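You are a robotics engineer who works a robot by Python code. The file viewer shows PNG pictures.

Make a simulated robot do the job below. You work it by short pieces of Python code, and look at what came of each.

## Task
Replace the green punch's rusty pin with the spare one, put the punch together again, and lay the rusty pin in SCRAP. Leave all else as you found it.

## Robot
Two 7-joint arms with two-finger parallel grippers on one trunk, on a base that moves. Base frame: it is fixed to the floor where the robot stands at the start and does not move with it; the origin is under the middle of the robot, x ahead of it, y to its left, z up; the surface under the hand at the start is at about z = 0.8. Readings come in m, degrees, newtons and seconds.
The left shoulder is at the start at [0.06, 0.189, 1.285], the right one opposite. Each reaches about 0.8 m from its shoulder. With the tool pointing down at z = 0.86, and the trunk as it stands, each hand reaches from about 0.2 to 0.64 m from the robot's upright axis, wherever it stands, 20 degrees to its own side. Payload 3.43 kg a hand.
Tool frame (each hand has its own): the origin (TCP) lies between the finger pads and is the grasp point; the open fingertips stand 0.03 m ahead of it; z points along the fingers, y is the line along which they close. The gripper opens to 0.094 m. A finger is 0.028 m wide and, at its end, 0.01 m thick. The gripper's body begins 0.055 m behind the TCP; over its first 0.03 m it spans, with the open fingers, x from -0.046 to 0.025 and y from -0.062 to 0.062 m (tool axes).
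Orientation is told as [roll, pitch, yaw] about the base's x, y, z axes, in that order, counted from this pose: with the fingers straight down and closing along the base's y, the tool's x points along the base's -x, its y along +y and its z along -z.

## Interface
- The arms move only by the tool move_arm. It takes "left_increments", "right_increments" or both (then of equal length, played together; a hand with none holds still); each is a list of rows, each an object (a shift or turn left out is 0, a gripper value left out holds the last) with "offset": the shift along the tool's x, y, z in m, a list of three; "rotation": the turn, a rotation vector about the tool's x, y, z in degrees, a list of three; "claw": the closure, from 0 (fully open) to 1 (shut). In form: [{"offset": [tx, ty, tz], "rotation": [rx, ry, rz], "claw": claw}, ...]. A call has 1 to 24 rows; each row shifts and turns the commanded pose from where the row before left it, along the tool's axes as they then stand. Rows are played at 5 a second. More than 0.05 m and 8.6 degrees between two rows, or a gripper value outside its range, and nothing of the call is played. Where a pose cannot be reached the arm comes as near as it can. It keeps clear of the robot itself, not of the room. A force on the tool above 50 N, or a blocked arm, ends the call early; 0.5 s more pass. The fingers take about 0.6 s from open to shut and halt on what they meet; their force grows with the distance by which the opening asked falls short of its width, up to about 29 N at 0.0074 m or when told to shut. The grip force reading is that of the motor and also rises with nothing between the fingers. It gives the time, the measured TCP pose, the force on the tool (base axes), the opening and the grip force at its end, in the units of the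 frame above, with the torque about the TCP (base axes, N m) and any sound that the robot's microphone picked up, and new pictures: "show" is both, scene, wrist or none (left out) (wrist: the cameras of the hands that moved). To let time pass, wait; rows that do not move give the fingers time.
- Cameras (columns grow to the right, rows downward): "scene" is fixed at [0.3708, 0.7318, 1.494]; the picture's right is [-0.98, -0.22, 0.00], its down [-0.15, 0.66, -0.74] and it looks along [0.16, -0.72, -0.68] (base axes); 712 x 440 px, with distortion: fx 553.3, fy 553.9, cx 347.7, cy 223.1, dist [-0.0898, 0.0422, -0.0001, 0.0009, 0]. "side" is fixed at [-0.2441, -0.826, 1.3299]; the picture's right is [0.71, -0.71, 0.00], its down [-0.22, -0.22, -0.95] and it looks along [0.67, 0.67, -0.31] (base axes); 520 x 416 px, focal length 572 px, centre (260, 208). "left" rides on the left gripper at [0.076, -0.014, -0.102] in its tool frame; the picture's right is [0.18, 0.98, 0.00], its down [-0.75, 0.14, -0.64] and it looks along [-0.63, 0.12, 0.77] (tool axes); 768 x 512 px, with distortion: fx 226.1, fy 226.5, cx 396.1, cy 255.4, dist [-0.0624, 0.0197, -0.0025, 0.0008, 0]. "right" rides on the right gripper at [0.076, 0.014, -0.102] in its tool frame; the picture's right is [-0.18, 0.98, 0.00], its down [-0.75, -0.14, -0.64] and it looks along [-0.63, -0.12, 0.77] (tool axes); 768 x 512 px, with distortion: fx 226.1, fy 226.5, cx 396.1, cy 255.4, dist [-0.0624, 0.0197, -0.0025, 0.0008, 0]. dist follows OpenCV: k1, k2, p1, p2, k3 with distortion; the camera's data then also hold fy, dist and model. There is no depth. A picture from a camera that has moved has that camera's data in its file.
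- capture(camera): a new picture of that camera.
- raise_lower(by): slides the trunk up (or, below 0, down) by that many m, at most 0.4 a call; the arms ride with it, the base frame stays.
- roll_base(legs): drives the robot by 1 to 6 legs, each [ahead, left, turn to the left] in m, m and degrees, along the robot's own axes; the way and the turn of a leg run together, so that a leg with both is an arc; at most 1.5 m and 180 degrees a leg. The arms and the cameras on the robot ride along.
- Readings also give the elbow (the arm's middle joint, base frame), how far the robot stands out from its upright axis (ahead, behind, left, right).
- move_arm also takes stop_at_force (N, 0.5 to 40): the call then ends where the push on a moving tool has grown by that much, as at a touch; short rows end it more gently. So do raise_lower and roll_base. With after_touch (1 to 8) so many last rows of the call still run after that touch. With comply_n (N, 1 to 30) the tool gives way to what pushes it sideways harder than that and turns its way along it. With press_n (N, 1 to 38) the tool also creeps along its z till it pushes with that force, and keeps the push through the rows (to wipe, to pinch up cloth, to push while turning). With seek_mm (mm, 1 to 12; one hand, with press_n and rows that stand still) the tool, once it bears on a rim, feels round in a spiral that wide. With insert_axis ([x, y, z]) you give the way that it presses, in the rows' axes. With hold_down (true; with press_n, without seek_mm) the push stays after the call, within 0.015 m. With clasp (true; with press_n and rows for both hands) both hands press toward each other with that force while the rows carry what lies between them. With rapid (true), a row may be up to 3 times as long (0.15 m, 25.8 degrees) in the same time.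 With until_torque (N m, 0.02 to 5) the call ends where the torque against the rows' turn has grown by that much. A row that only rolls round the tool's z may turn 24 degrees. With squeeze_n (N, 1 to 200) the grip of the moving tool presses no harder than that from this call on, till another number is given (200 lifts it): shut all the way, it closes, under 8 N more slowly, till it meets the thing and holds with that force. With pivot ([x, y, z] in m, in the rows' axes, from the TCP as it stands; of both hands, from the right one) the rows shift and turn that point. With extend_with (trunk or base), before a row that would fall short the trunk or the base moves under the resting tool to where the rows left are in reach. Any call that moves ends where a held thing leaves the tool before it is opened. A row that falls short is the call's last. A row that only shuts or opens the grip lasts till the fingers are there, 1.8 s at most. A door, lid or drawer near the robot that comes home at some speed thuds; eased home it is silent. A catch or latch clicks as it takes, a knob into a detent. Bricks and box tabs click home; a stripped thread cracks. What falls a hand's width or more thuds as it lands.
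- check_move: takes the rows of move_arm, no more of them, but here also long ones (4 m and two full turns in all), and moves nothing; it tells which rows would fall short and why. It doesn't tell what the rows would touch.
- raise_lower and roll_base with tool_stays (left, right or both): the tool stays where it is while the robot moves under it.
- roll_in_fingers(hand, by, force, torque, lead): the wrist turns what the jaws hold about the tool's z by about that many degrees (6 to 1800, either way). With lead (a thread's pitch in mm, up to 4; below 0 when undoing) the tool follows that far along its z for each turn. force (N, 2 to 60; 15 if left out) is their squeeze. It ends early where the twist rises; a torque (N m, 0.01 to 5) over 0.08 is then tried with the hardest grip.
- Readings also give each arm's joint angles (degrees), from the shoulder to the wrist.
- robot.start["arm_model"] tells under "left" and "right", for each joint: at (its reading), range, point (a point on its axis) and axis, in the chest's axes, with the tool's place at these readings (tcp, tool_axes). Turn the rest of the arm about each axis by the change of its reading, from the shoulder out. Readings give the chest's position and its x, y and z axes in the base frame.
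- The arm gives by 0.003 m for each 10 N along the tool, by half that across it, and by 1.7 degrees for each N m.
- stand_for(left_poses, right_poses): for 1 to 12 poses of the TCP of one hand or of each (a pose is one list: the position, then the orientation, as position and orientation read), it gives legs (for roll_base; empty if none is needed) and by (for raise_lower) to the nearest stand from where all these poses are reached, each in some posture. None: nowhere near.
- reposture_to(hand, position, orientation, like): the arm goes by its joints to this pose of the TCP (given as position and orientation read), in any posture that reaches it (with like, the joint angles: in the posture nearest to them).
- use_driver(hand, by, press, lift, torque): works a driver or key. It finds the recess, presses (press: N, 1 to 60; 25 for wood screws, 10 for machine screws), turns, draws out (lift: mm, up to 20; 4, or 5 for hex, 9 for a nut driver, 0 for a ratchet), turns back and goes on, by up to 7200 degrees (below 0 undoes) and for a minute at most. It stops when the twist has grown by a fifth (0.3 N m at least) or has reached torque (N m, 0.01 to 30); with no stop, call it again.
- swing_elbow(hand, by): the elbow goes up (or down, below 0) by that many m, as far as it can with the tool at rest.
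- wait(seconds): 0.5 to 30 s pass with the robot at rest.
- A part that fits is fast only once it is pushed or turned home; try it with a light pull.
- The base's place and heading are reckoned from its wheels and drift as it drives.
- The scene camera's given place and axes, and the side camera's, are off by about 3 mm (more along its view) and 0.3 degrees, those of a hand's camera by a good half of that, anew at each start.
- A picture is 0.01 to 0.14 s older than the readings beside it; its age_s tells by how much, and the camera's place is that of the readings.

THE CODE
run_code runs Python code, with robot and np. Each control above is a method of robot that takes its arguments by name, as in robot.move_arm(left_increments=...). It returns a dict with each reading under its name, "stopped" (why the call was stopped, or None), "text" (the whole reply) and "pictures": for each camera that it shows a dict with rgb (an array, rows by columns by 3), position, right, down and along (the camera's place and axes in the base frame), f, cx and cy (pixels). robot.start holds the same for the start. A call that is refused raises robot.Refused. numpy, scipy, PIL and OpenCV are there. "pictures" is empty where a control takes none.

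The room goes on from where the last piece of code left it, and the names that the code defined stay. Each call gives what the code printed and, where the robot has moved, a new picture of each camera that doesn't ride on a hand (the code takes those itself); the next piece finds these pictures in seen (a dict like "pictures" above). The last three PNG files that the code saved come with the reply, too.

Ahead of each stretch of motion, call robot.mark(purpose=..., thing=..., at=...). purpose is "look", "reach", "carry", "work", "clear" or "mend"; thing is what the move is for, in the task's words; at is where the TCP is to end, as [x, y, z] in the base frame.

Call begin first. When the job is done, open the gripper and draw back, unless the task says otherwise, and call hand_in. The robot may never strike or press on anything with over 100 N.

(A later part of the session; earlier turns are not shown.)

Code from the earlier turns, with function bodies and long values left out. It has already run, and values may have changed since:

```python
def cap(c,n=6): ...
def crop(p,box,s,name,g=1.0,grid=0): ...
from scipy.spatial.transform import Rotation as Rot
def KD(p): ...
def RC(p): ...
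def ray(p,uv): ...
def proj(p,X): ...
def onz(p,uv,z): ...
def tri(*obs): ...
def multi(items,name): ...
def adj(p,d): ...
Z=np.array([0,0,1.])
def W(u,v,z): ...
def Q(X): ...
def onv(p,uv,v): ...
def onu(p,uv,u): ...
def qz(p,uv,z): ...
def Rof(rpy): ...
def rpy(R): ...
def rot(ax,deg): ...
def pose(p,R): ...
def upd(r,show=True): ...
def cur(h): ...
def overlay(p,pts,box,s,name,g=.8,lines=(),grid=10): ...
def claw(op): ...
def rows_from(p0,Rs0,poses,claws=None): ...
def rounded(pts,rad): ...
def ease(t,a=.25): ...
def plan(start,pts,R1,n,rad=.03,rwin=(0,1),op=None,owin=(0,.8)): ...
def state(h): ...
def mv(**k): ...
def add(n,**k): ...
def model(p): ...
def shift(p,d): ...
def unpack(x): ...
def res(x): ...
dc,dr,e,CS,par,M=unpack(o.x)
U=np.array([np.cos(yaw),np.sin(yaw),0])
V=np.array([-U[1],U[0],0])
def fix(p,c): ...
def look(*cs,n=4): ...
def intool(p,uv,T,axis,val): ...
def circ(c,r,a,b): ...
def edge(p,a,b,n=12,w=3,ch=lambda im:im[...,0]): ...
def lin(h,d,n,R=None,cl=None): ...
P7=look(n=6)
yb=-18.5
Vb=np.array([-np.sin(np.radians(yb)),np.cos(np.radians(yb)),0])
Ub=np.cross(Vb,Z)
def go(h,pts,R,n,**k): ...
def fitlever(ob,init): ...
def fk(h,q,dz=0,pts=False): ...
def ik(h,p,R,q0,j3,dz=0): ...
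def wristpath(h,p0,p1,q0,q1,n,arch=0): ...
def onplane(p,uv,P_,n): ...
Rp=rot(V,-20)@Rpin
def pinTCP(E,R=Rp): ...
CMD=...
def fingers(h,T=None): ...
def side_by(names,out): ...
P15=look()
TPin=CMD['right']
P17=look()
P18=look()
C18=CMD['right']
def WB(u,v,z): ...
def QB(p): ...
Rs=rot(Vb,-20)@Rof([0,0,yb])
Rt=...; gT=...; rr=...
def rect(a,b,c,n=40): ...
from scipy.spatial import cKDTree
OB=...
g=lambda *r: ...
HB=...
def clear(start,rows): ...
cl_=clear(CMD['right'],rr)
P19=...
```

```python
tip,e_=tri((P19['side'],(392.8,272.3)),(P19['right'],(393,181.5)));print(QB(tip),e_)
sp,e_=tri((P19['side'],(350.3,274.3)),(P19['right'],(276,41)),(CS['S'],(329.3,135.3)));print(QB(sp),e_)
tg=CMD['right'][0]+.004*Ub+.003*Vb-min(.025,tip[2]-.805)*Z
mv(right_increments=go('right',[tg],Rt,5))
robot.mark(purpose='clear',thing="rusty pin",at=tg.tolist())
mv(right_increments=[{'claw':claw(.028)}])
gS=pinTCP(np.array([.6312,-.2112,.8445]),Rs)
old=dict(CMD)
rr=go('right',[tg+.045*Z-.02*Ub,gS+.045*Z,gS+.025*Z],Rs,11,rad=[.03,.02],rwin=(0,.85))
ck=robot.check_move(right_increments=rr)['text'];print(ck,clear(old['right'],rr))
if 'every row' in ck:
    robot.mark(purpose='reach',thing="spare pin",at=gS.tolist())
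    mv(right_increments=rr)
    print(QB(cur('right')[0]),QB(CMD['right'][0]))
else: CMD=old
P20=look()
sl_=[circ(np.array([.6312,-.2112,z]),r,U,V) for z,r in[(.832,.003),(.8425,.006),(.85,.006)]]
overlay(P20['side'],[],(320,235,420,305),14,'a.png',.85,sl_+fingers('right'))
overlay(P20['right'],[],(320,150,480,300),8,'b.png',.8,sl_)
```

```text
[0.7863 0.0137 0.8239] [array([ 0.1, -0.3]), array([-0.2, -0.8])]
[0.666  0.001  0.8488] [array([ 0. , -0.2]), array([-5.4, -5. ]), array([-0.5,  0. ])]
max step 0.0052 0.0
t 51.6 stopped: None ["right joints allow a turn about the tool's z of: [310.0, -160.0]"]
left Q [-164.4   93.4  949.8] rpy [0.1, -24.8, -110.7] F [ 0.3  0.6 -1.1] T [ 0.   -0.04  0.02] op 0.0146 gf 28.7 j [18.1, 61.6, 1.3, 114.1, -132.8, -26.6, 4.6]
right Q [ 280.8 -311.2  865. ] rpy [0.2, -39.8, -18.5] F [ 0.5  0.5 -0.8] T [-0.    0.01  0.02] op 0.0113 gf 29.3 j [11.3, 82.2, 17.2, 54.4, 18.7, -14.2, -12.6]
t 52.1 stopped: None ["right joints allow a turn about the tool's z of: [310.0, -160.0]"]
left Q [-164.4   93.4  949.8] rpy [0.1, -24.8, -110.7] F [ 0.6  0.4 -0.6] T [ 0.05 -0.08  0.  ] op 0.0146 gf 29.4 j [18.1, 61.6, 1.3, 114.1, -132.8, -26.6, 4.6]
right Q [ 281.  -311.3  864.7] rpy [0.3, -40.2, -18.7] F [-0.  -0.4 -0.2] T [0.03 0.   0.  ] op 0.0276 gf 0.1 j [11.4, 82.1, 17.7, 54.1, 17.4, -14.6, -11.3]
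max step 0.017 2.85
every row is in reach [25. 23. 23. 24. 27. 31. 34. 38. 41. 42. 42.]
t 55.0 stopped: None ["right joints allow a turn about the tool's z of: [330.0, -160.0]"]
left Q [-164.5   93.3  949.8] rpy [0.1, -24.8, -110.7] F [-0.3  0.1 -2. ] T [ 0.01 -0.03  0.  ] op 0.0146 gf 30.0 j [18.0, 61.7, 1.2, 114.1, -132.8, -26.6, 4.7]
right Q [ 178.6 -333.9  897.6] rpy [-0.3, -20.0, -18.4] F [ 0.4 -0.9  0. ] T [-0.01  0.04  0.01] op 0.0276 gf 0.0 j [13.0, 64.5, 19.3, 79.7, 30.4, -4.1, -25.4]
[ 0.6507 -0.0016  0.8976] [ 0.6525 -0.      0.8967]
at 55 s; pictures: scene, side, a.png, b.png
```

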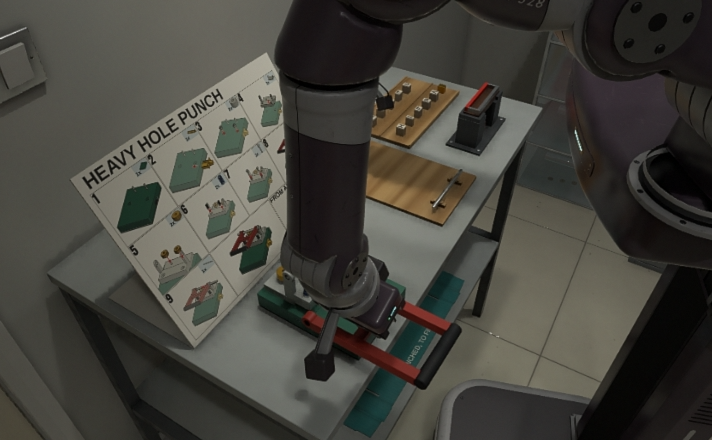

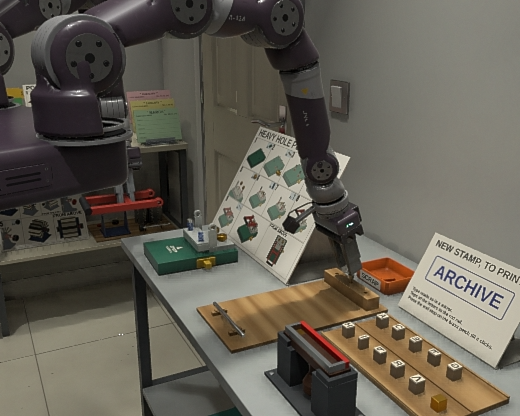

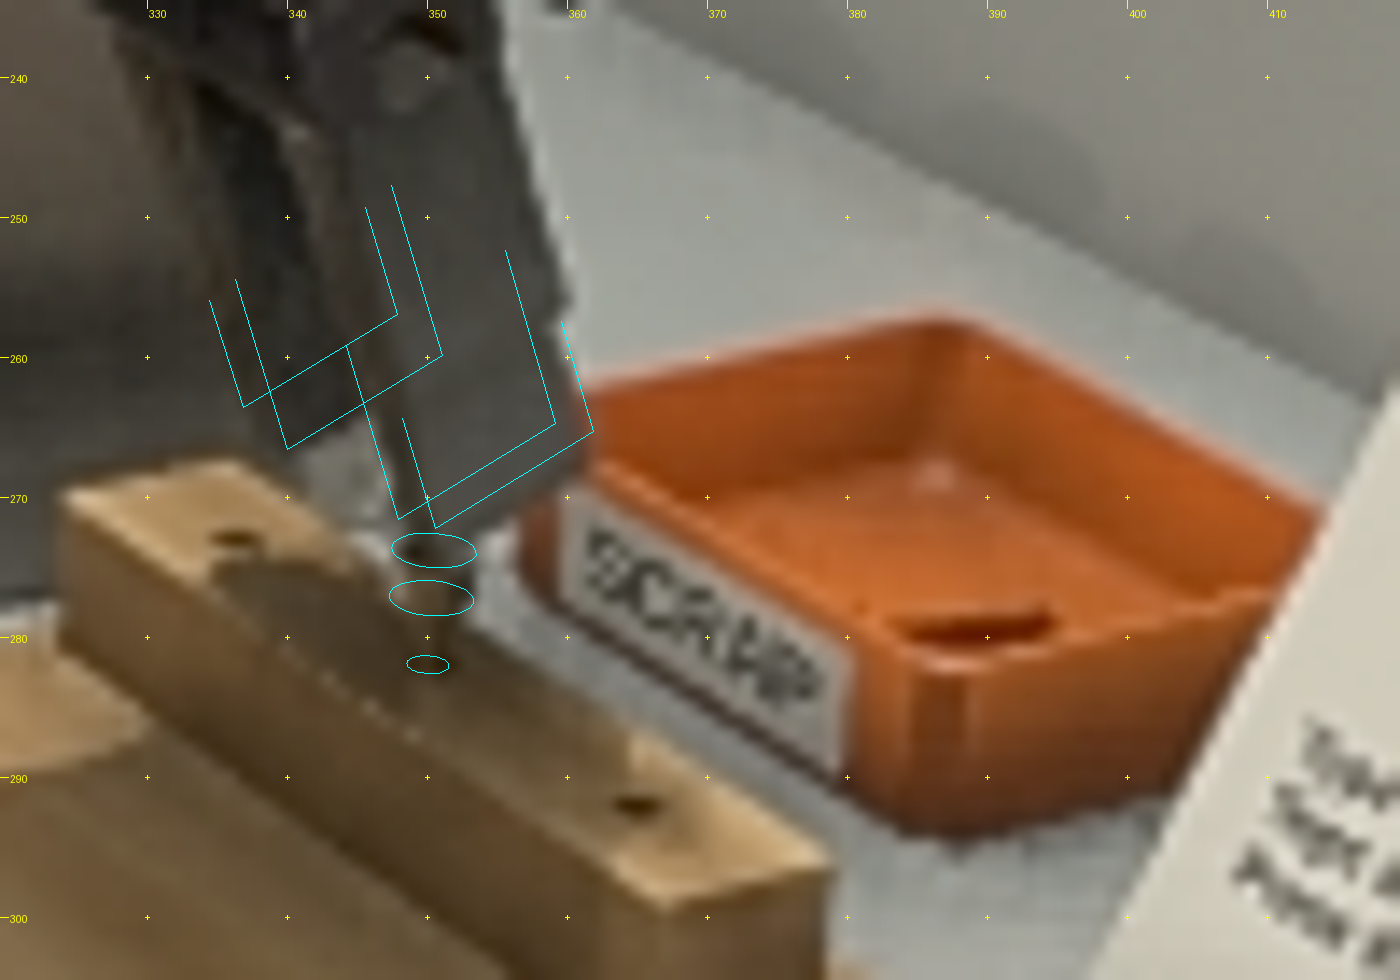

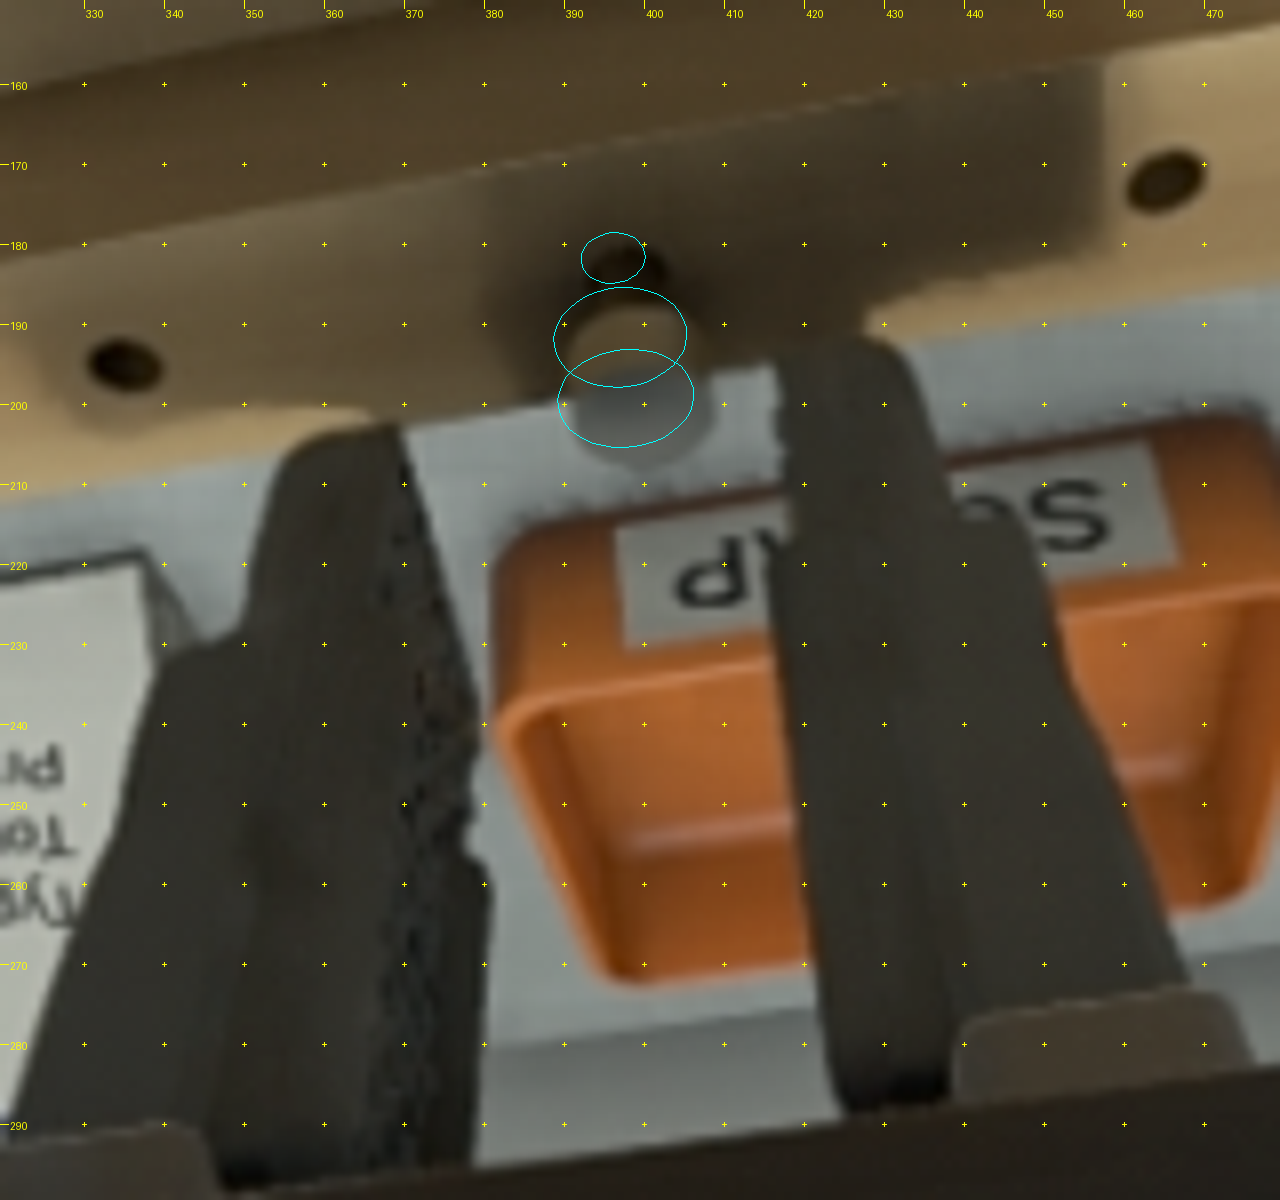

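```python
top=onz(P20['right'],(399.9,201.5),.85);want=top-.0149*Ub-.0004*Vb+.0238*Z;print(QB(top),QB(want))
tg=want+.0012*Ub+.0003*Vb
mv(right_increments=go('right',[tg],Rs,6,op=(.028,.019))+[{}])
print(QB(cur('right')[0]))
P21=look('right','side')
multi([(P15['right'],(360,160,440,260),10,0.6,10),(P21['right'],(360,160,440,260),10,0.6,10)],'b.png')
crop(P21['side'],(320,235,420,305),12,'a.png',.8,10)
```

```text
[0.6679 0.0012 0.85  ] [0.653  0.0008 0.8738]
max step 0.0051 0.0
t 56.7 stopped: None ["right joints allow a turn about the tool's z of: [330.0, -160.0]"]
left Q [-164.4   93.4  949.7] rpy [0.1, -24.8, -110.7] F [-0.3 -0.1 -1.1] T [ 0.02 -0.03  0.01] op 0.0146 gf 29.1 j [18.0, 61.7, 1.2, 114.1, -132.8, -26.6, 4.7]
right Q [ 180.5 -332.2  874.7] rpy [-0.2, -20.1, -18.6] F [ 0.2 -0.   0.7] T [-0.01 -0.07 -0.05] op 0.0195 gf 0.1 j [12.9, 67.4, 22.1, 73.9, 28.1, -4.2, -22.8]
[0.6527 0.     0.8747]
at 57 s; pictures: scene, side, b.png, a.png
```

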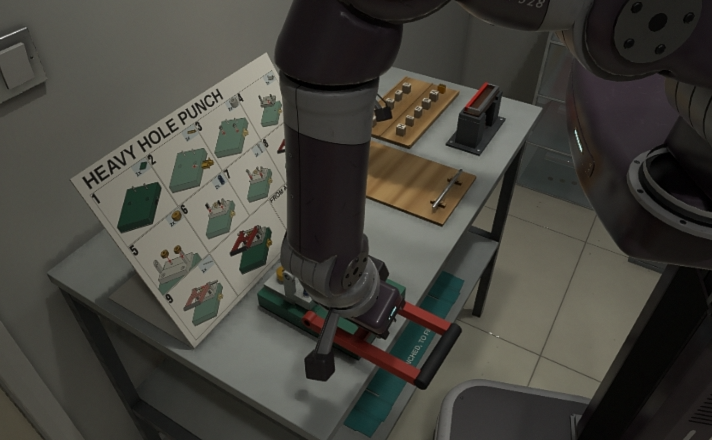

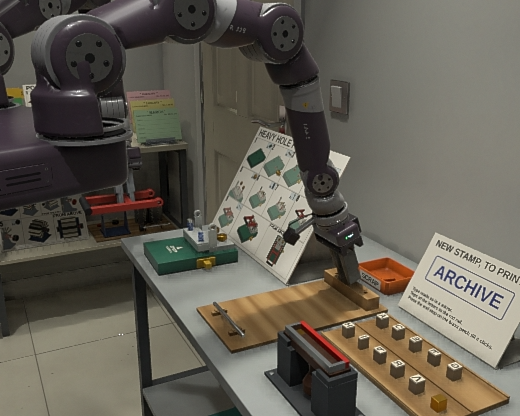

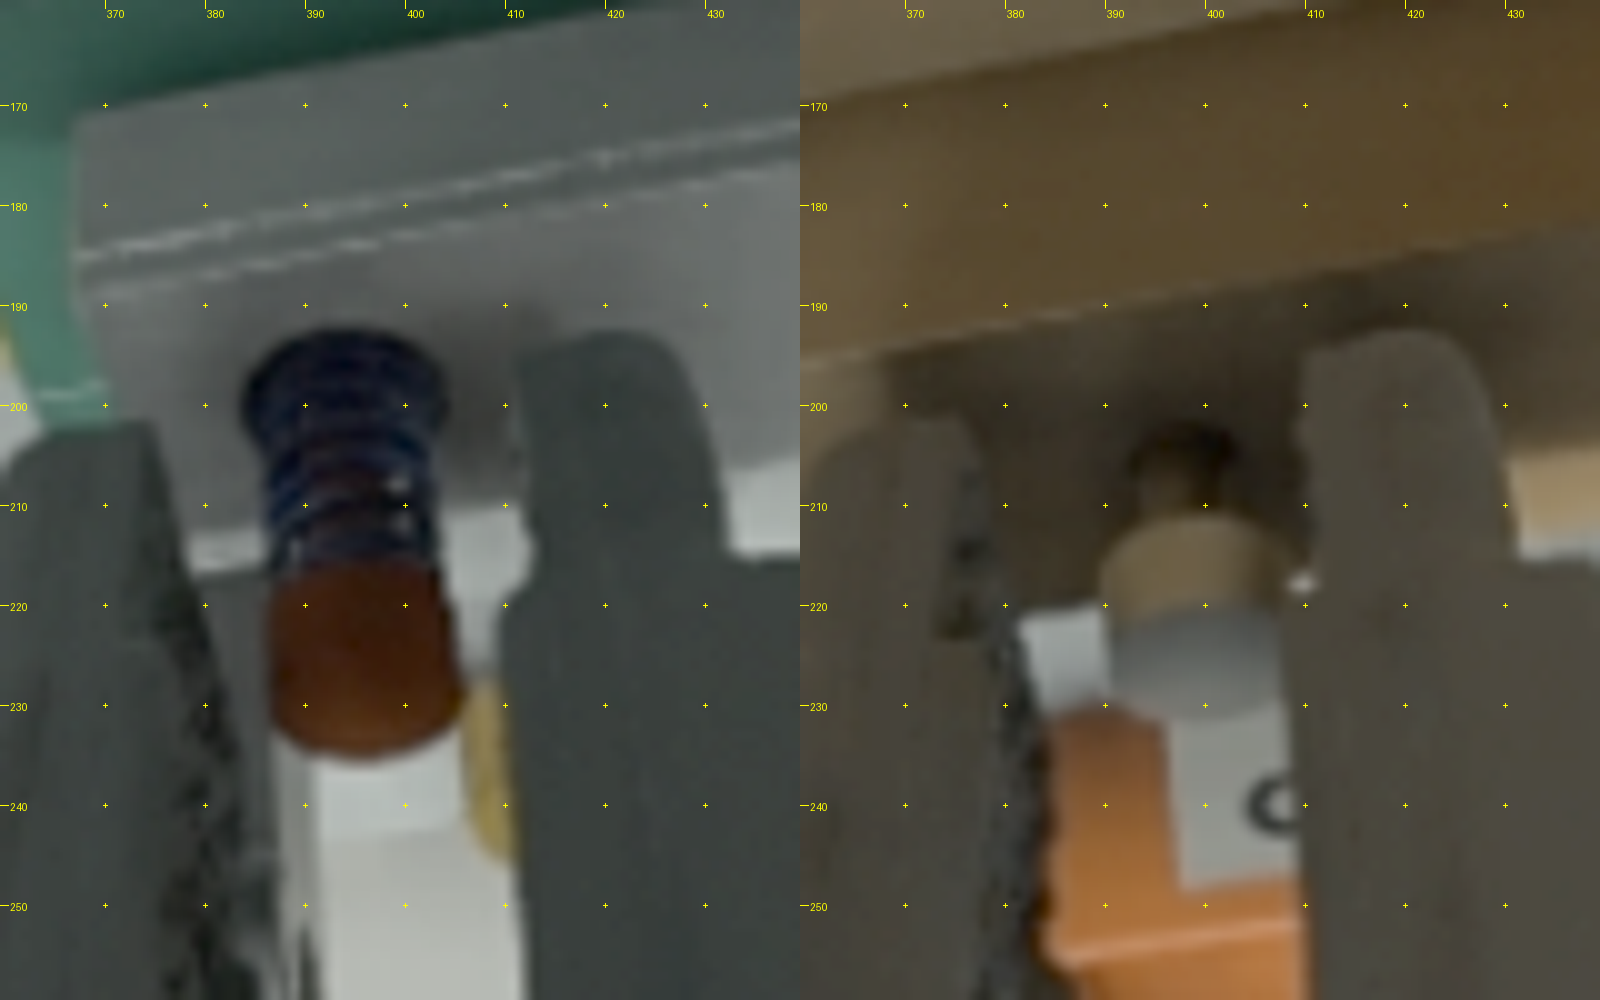

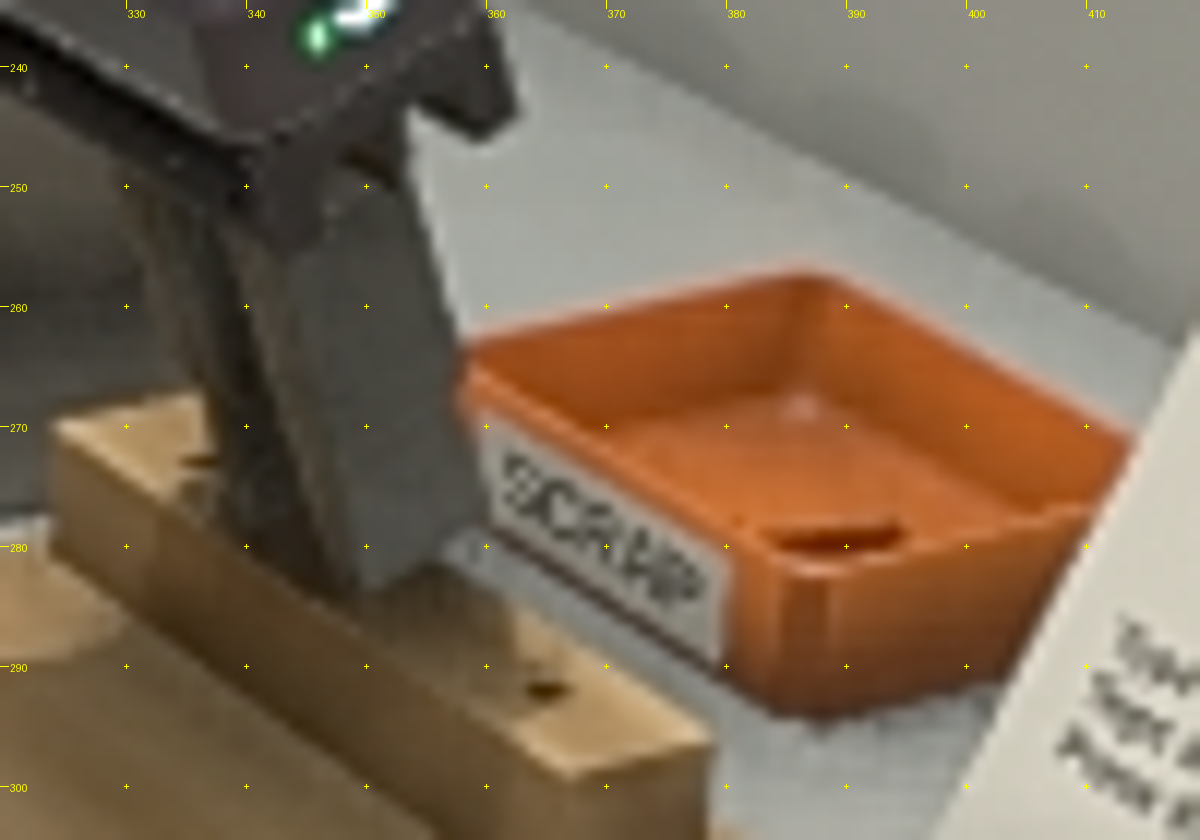

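```python
mv(right_increments=lin('right',[0,.0017,-.0011],1,cl=claw(.016))+[{},{'claw':1},{}])
robot.mark(purpose='carry',thing="spare pin",at=TPin[0].tolist())
p0=CMD['right'][0];old=dict(CMD)
mv(right_increments=lin('right',[0,0,.032],6),stop_at_force=12)
P22=look('right','side')
multi([(P18['right'],(360,160,440,260),10,0.6,10),(P22['right'],(360,160,440,260),10,0.6,10)],'b.png')
crop(P22['side'],(320,235,420,305),12,'a.png',.8,10)
```

```text
t 58.1 stopped: None ["right joints allow a turn about the tool's z of: [330.0, -160.0]"]
left Q [-164.5   93.3  949.7] rpy [0.1, -24.8, -110.7] F [ 0.2  0.5 -2. ] T [-0.01 -0.04 -0.01] op 0.0146 gf 29.2 j [18.0, 61.7, 1.2, 114.1, -132.8, -26.6, 4.7]
right Q [ 182.2 -330.9  874.1] rpy [-0.3, -20.1, -18.4] F [-0.6 -0.2  0.3] T [-0.02 -0.02 -0.03] op 0.0117 gf 29.2 j [12.7, 69.0, 19.3, 75.3, 30.0, -4.3, -24.6]
t 59.9 stopped: None ["right joints allow a turn about the tool's z of: [330.0, -160.0]"]
left Q [-164.5   93.3  949.7] rpy [0.1, -24.8, -110.7] F [ 0.9  0.  -1.5] T [-0.01 -0.04  0.03] op 0.0146 gf 28.8 j [18.0, 61.7, 1.2, 114.1, -132.8, -26.6, 4.7]
right Q [ 181.  -330.8  905. ] rpy [-0.3, -20.1, -18.4] F [-0.4  0.2 -1.2] T [ 0.01 -0.01 -0.02] op 0.0117 gf 29.0 j [12.6, 64.6, 16.6, 82.1, 32.2, -4.0, -26.8]
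at 60 s; pictures: scene, side, b.png, a.png
```

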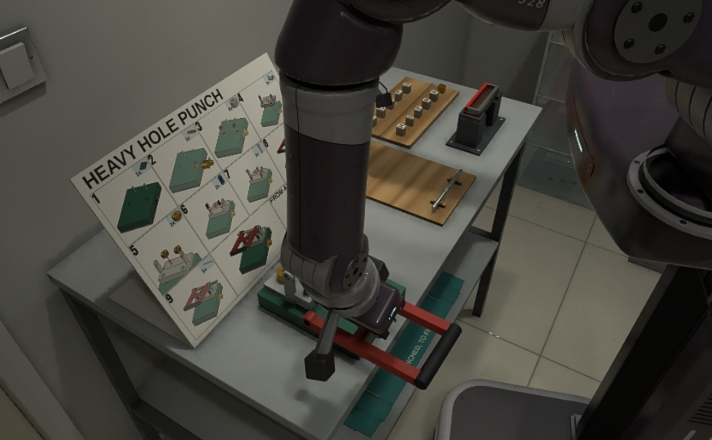

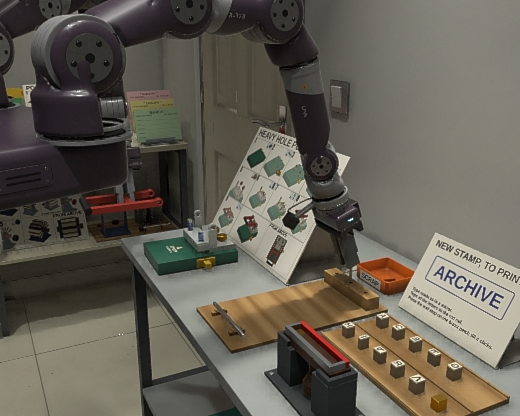

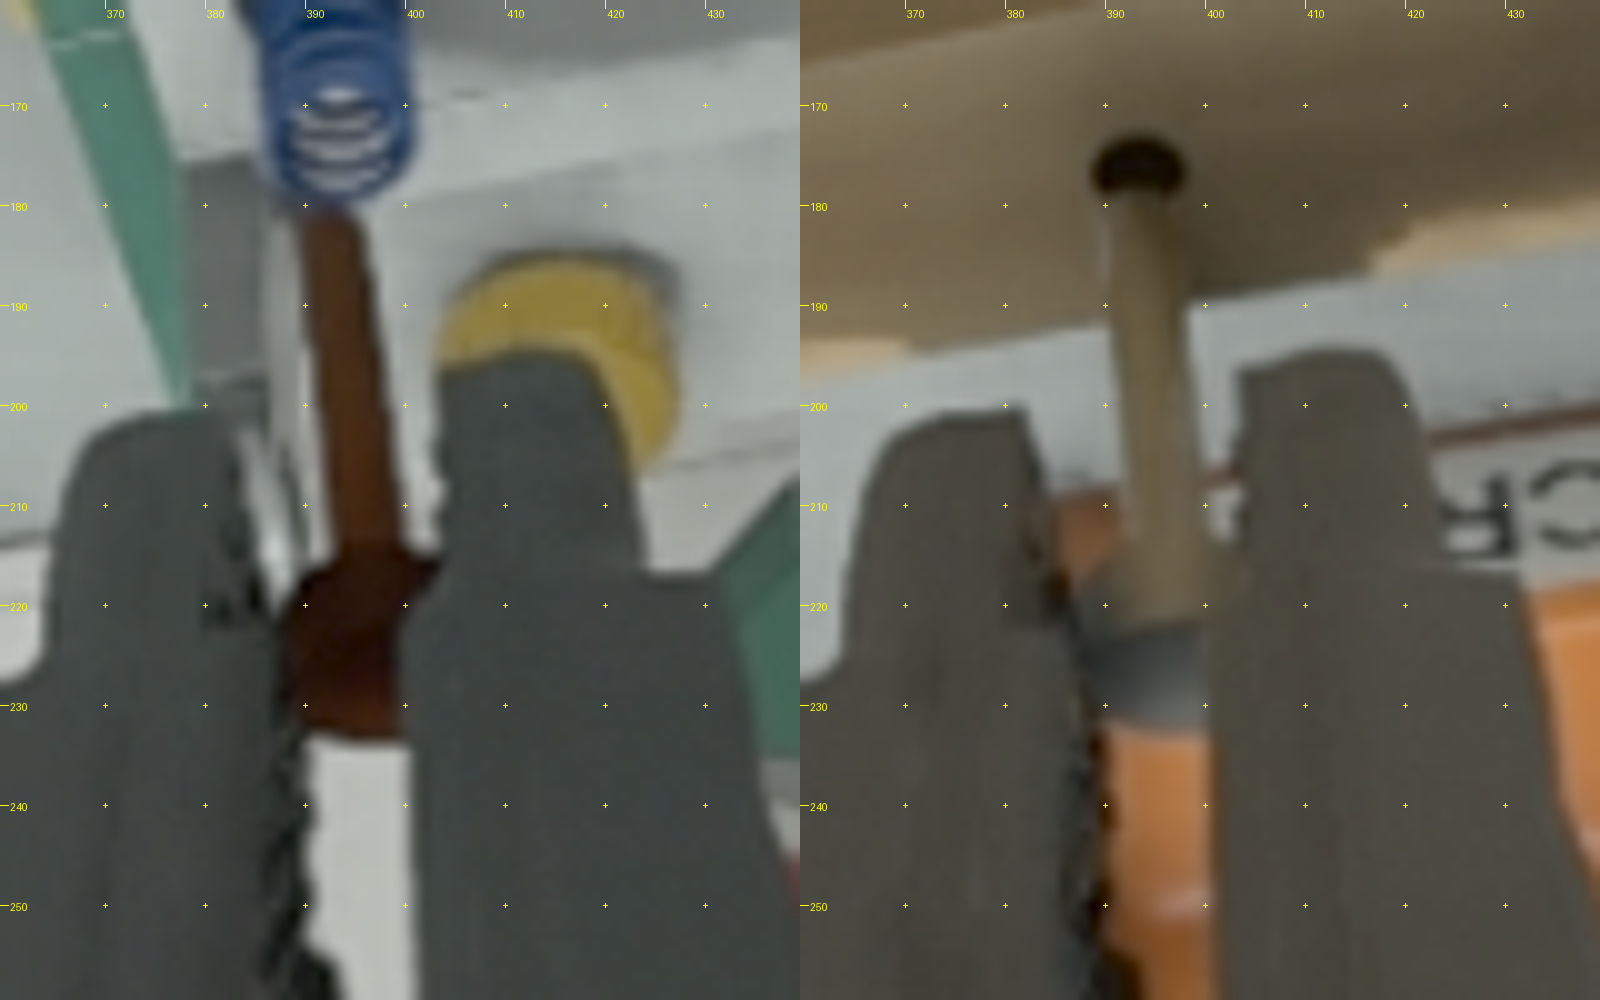

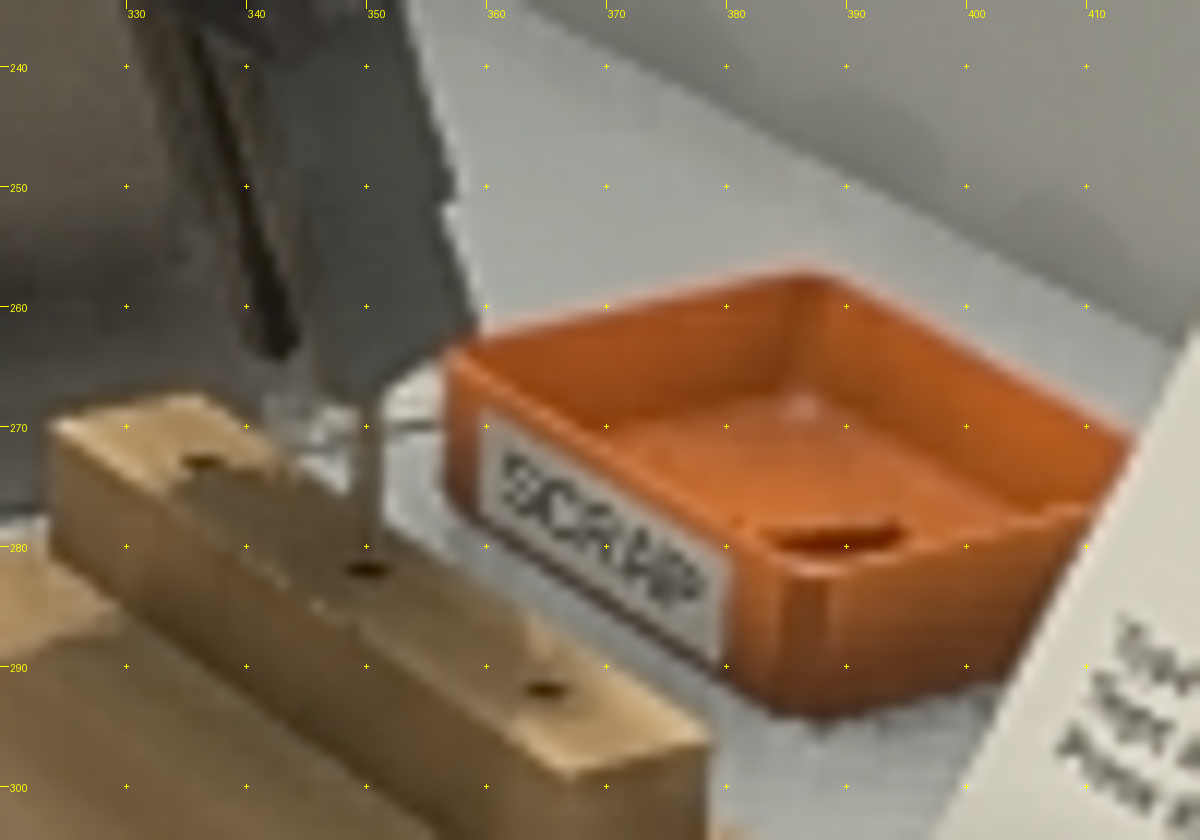

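```python
old=dict(CMD);p0=CMD['right'][0]
rr=go('right',[p0+.02*Z-.008*Ub,WB(.51,.012,.96),C18[0]+.025*Z-.008*U,C18[0]],C18[1],19,rad=[.012,.08,.02],rwin=(.2,.8))
ck=robot.check_move(right_increments=rr)['text'];cl_=clear(old['right'],rr);print(ck,cl_)
if 'every row' in ck and cl_.min()>20:
    mv(right_increments=rr+[{}])
else: CMD=old
P23=look(n=6)
multi([(P18['right'],(365,140,425,220),13,0.6,10),(P23['right'],(365,140,425,220),13,0.6,10)],'b.png')
multi([(P18['left'],(465,230,510,290),17,0.7,5),(P23['left'],(465,230,510,290),17,0.7,5)],'a.png')
multi([(P18['side'],(185,205,220,250),20,0.7,5),(P23['side'],(185,205,220,250),20,0.7,5)],'c.png')
```

```text
max step 0.0319 0.26
every row is in reach [ 39.  39.  44.  58.  67.  71.  75.  82.  94. 104. 111. 118. 126. 133. 140. 145. 138. 131. 129.]
t 64.2 stopped: None ["right joints allow a turn about the tool's z of: [260.0, -130.0]"]
left Q [-165.    93.9  950.8] rpy [0.1, -24.8, -110.7] F [ 0.3  0.1 -0.5] T [ 0.01 -0.06 -0.01] op 0.0146 gf 29.5 j [18.0, 61.7, 1.2, 114.0, -132.8, -26.6, 4.8]
right Q [-38.9 -40.7 949.7] rpy [-0.3, -20.1, -20.4] F [0.6 0.1 0.3] T [-0.01 -0.01 -0.05] op 0.0117 gf 28.6 j [-40.4, 62.8, 2.6, 100.2, 103.2, -18.1, -44.6]
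at 64 s; pictures: scene, side, b.png, a.png, c.png
```

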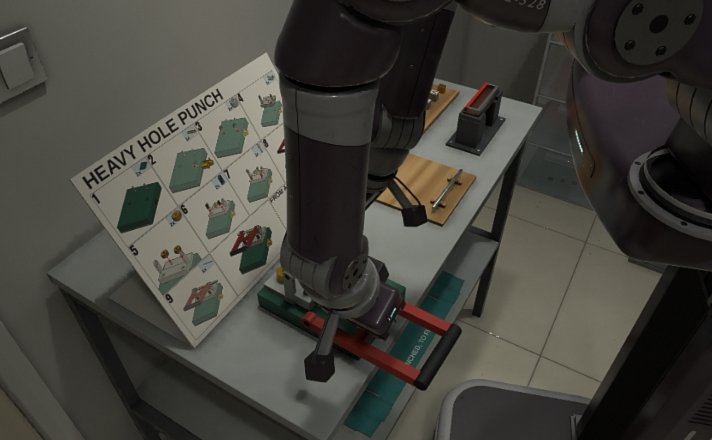

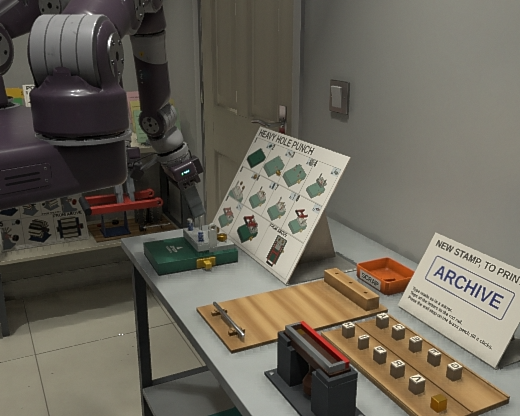

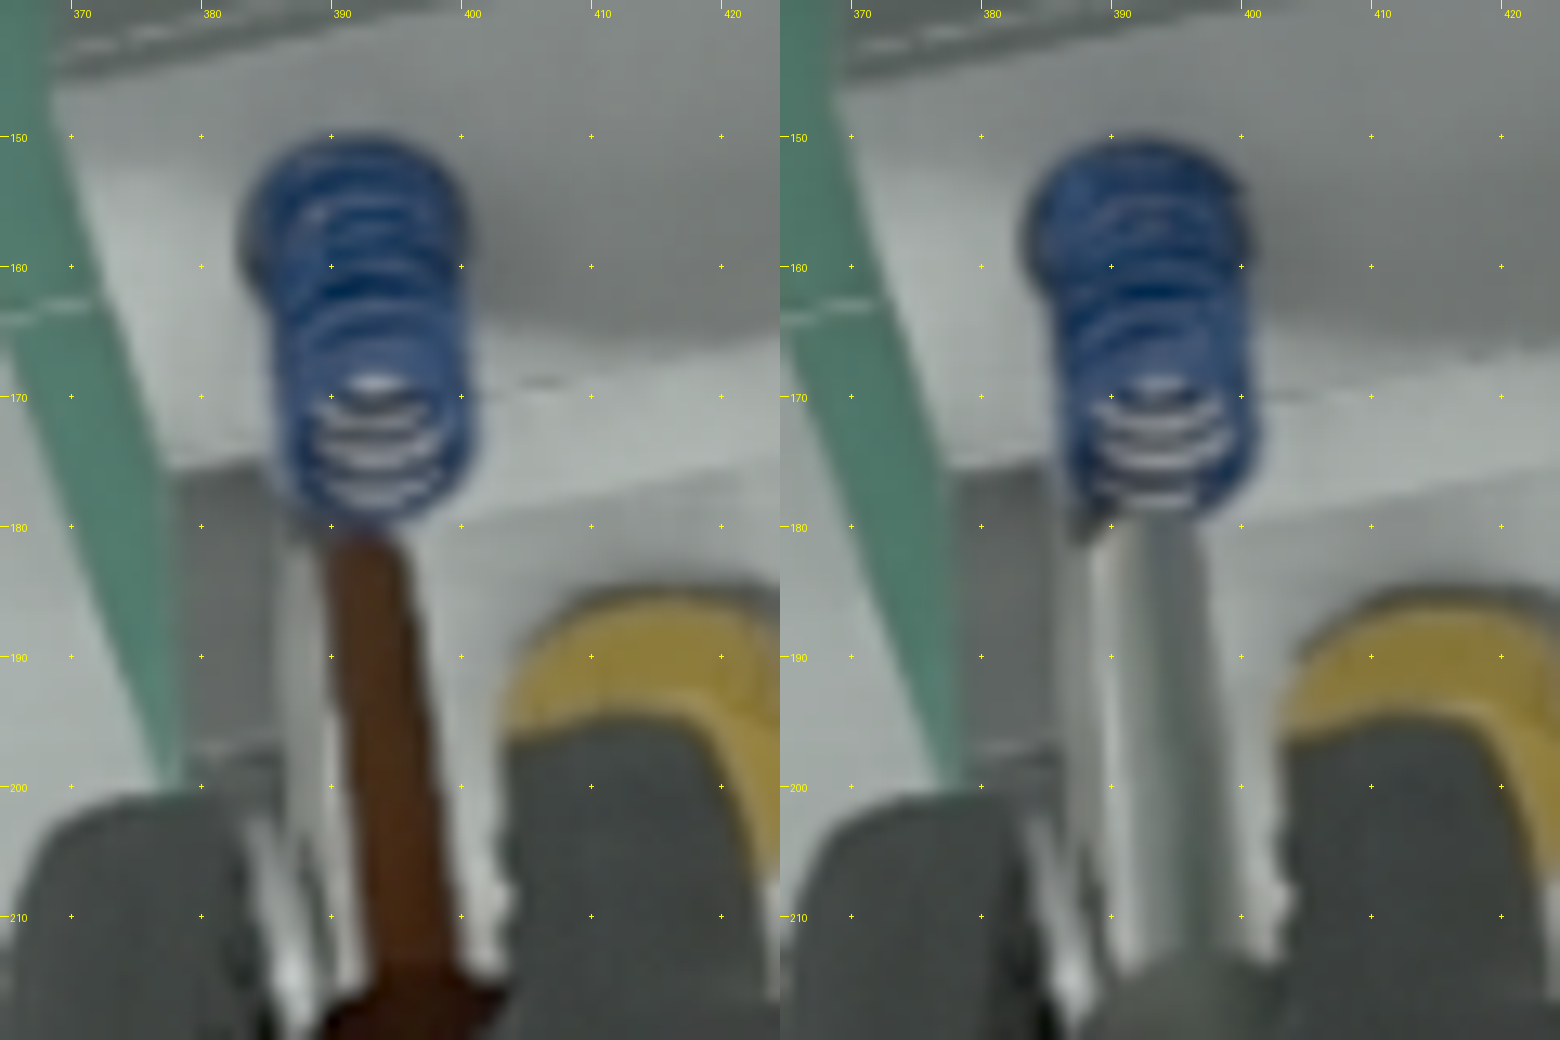

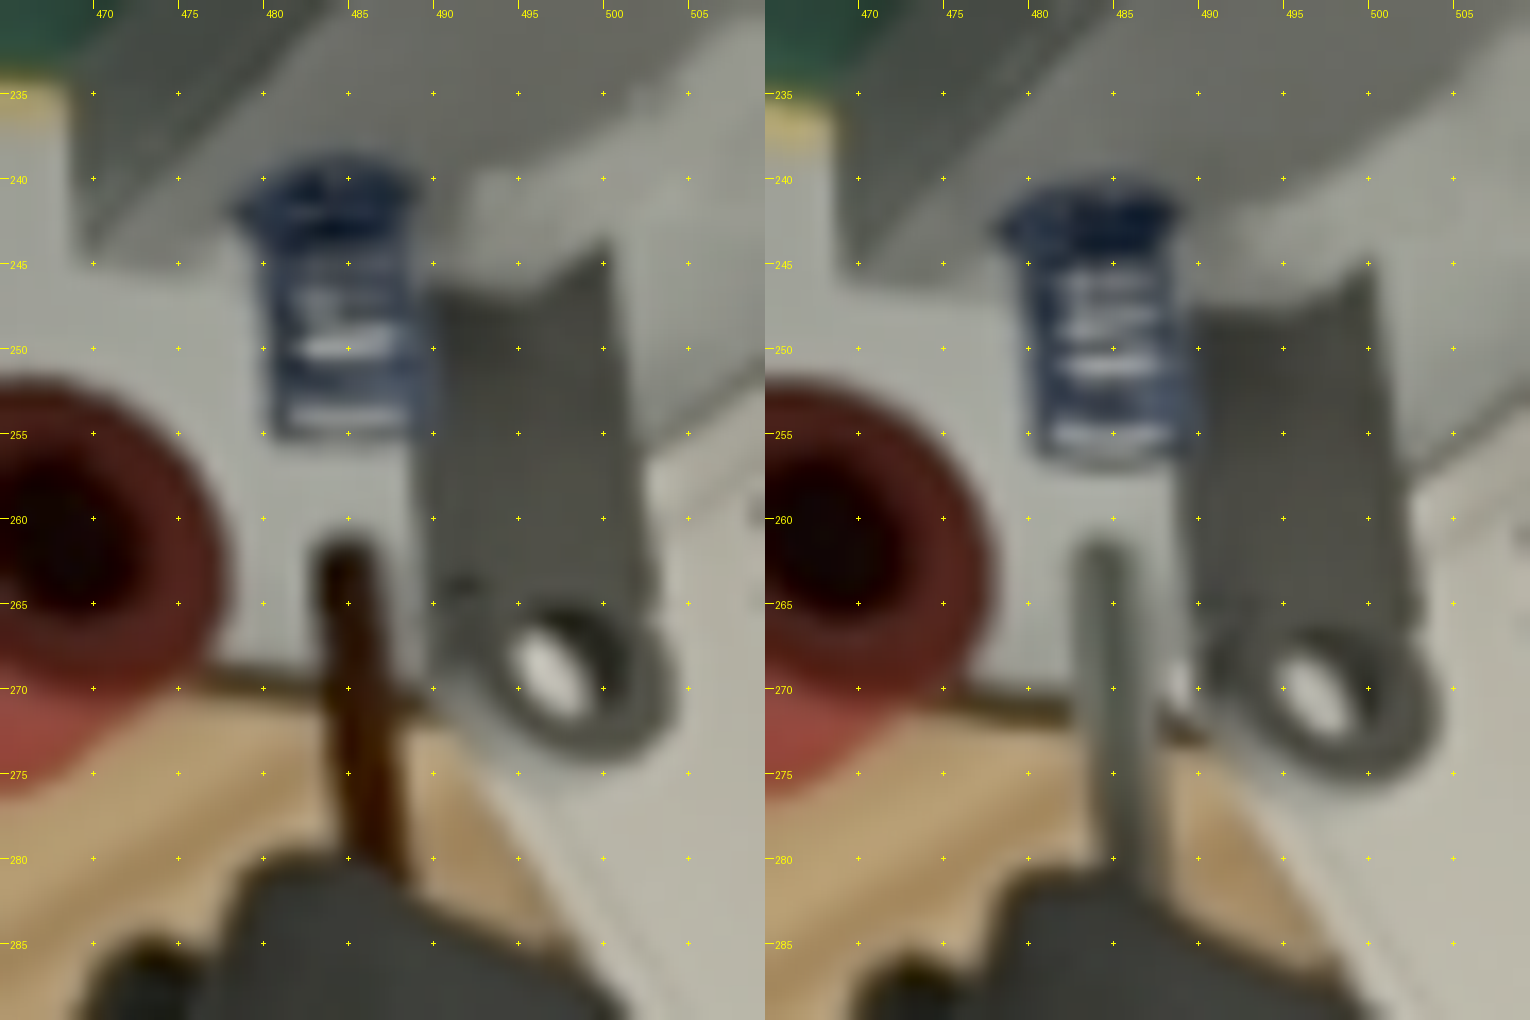

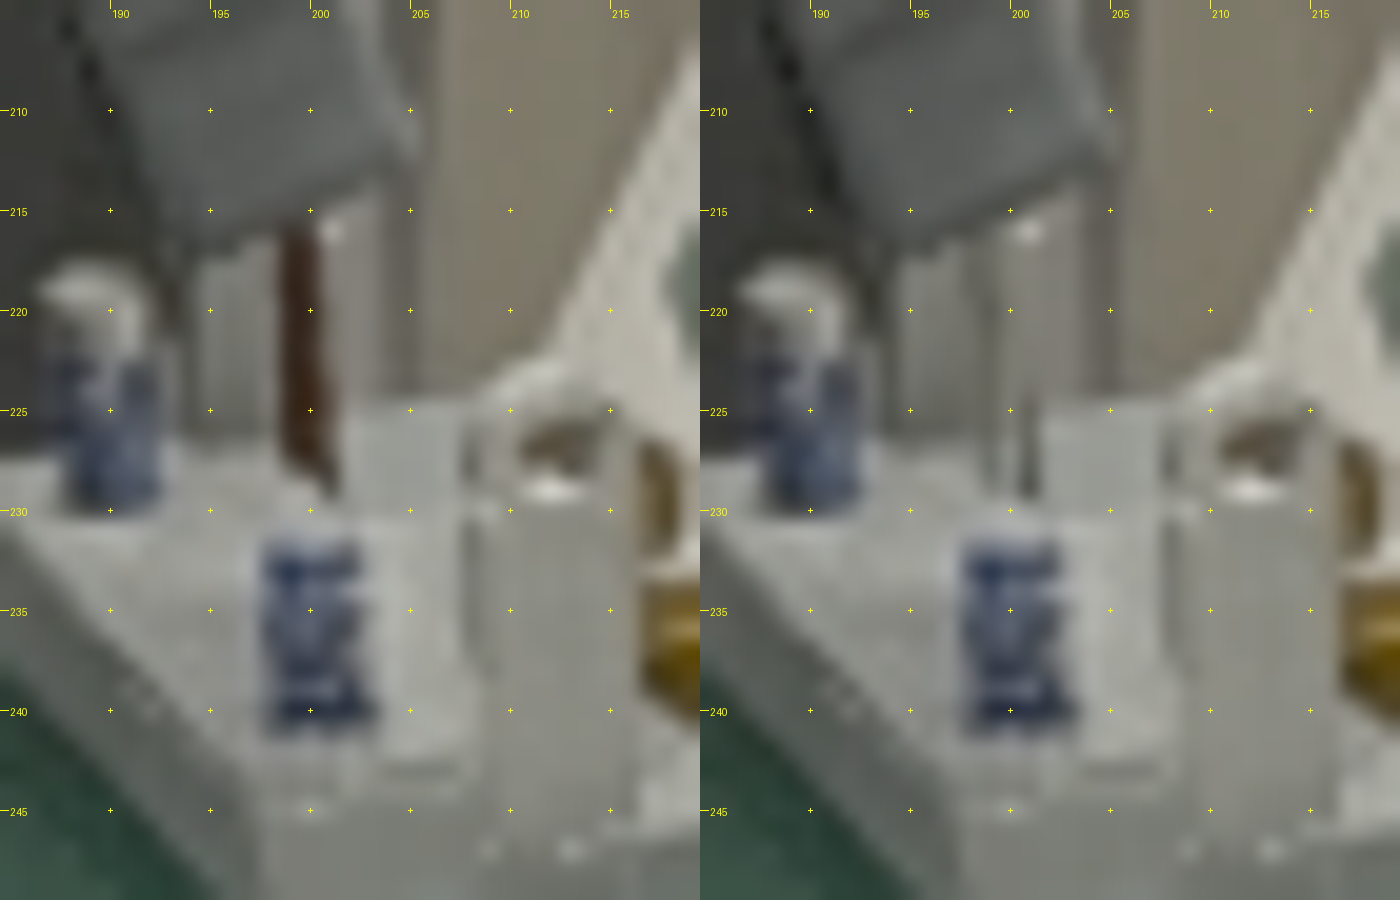

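```python
rr=lin('right',[.0012,.0003,-.005],1)+lin('right',[0,0,-.02],4)
mv(right_increments=rr,stop_at_force=3)
P24=look(n=6)
multi([(P17['right'],(365,155,425,235),13,0.6,10),(P24['right'],(365,155,425,235),13,0.6,10)],'b.png')
multi([(P17['left'],(465,230,510,290),17,0.7,5),(P24['left'],(465,230,510,290),17,0.7,5)],'a.png')
```

```text
t 65.6 stopped: None ["right joints allow a turn about the tool's z of: [260.0, -130.0]"]
left Q [-164.7   93.9  950.8] rpy [0.1, -24.8, -110.7] F [-0.6 -0.2 -1.9] T [ 0.03 -0.01 -0.02] op 0.0146 gf 28.9 j [18.0, 61.7, 1.2, 114.0, -132.8, -26.6, 4.8]
right Q [-37.  -40.  923.3] rpy [-0.3, -20.1, -20.3] F [-0.2 -0.2  0.3] T [ 0.01 -0.02  0.  ] op 0.0117 gf 28.4 j [-40.1, 66.4, 4.4, 96.2, 98.8, -17.8, -40.4]
at 66 s; pictures: scene, side, b.png, a.png
```

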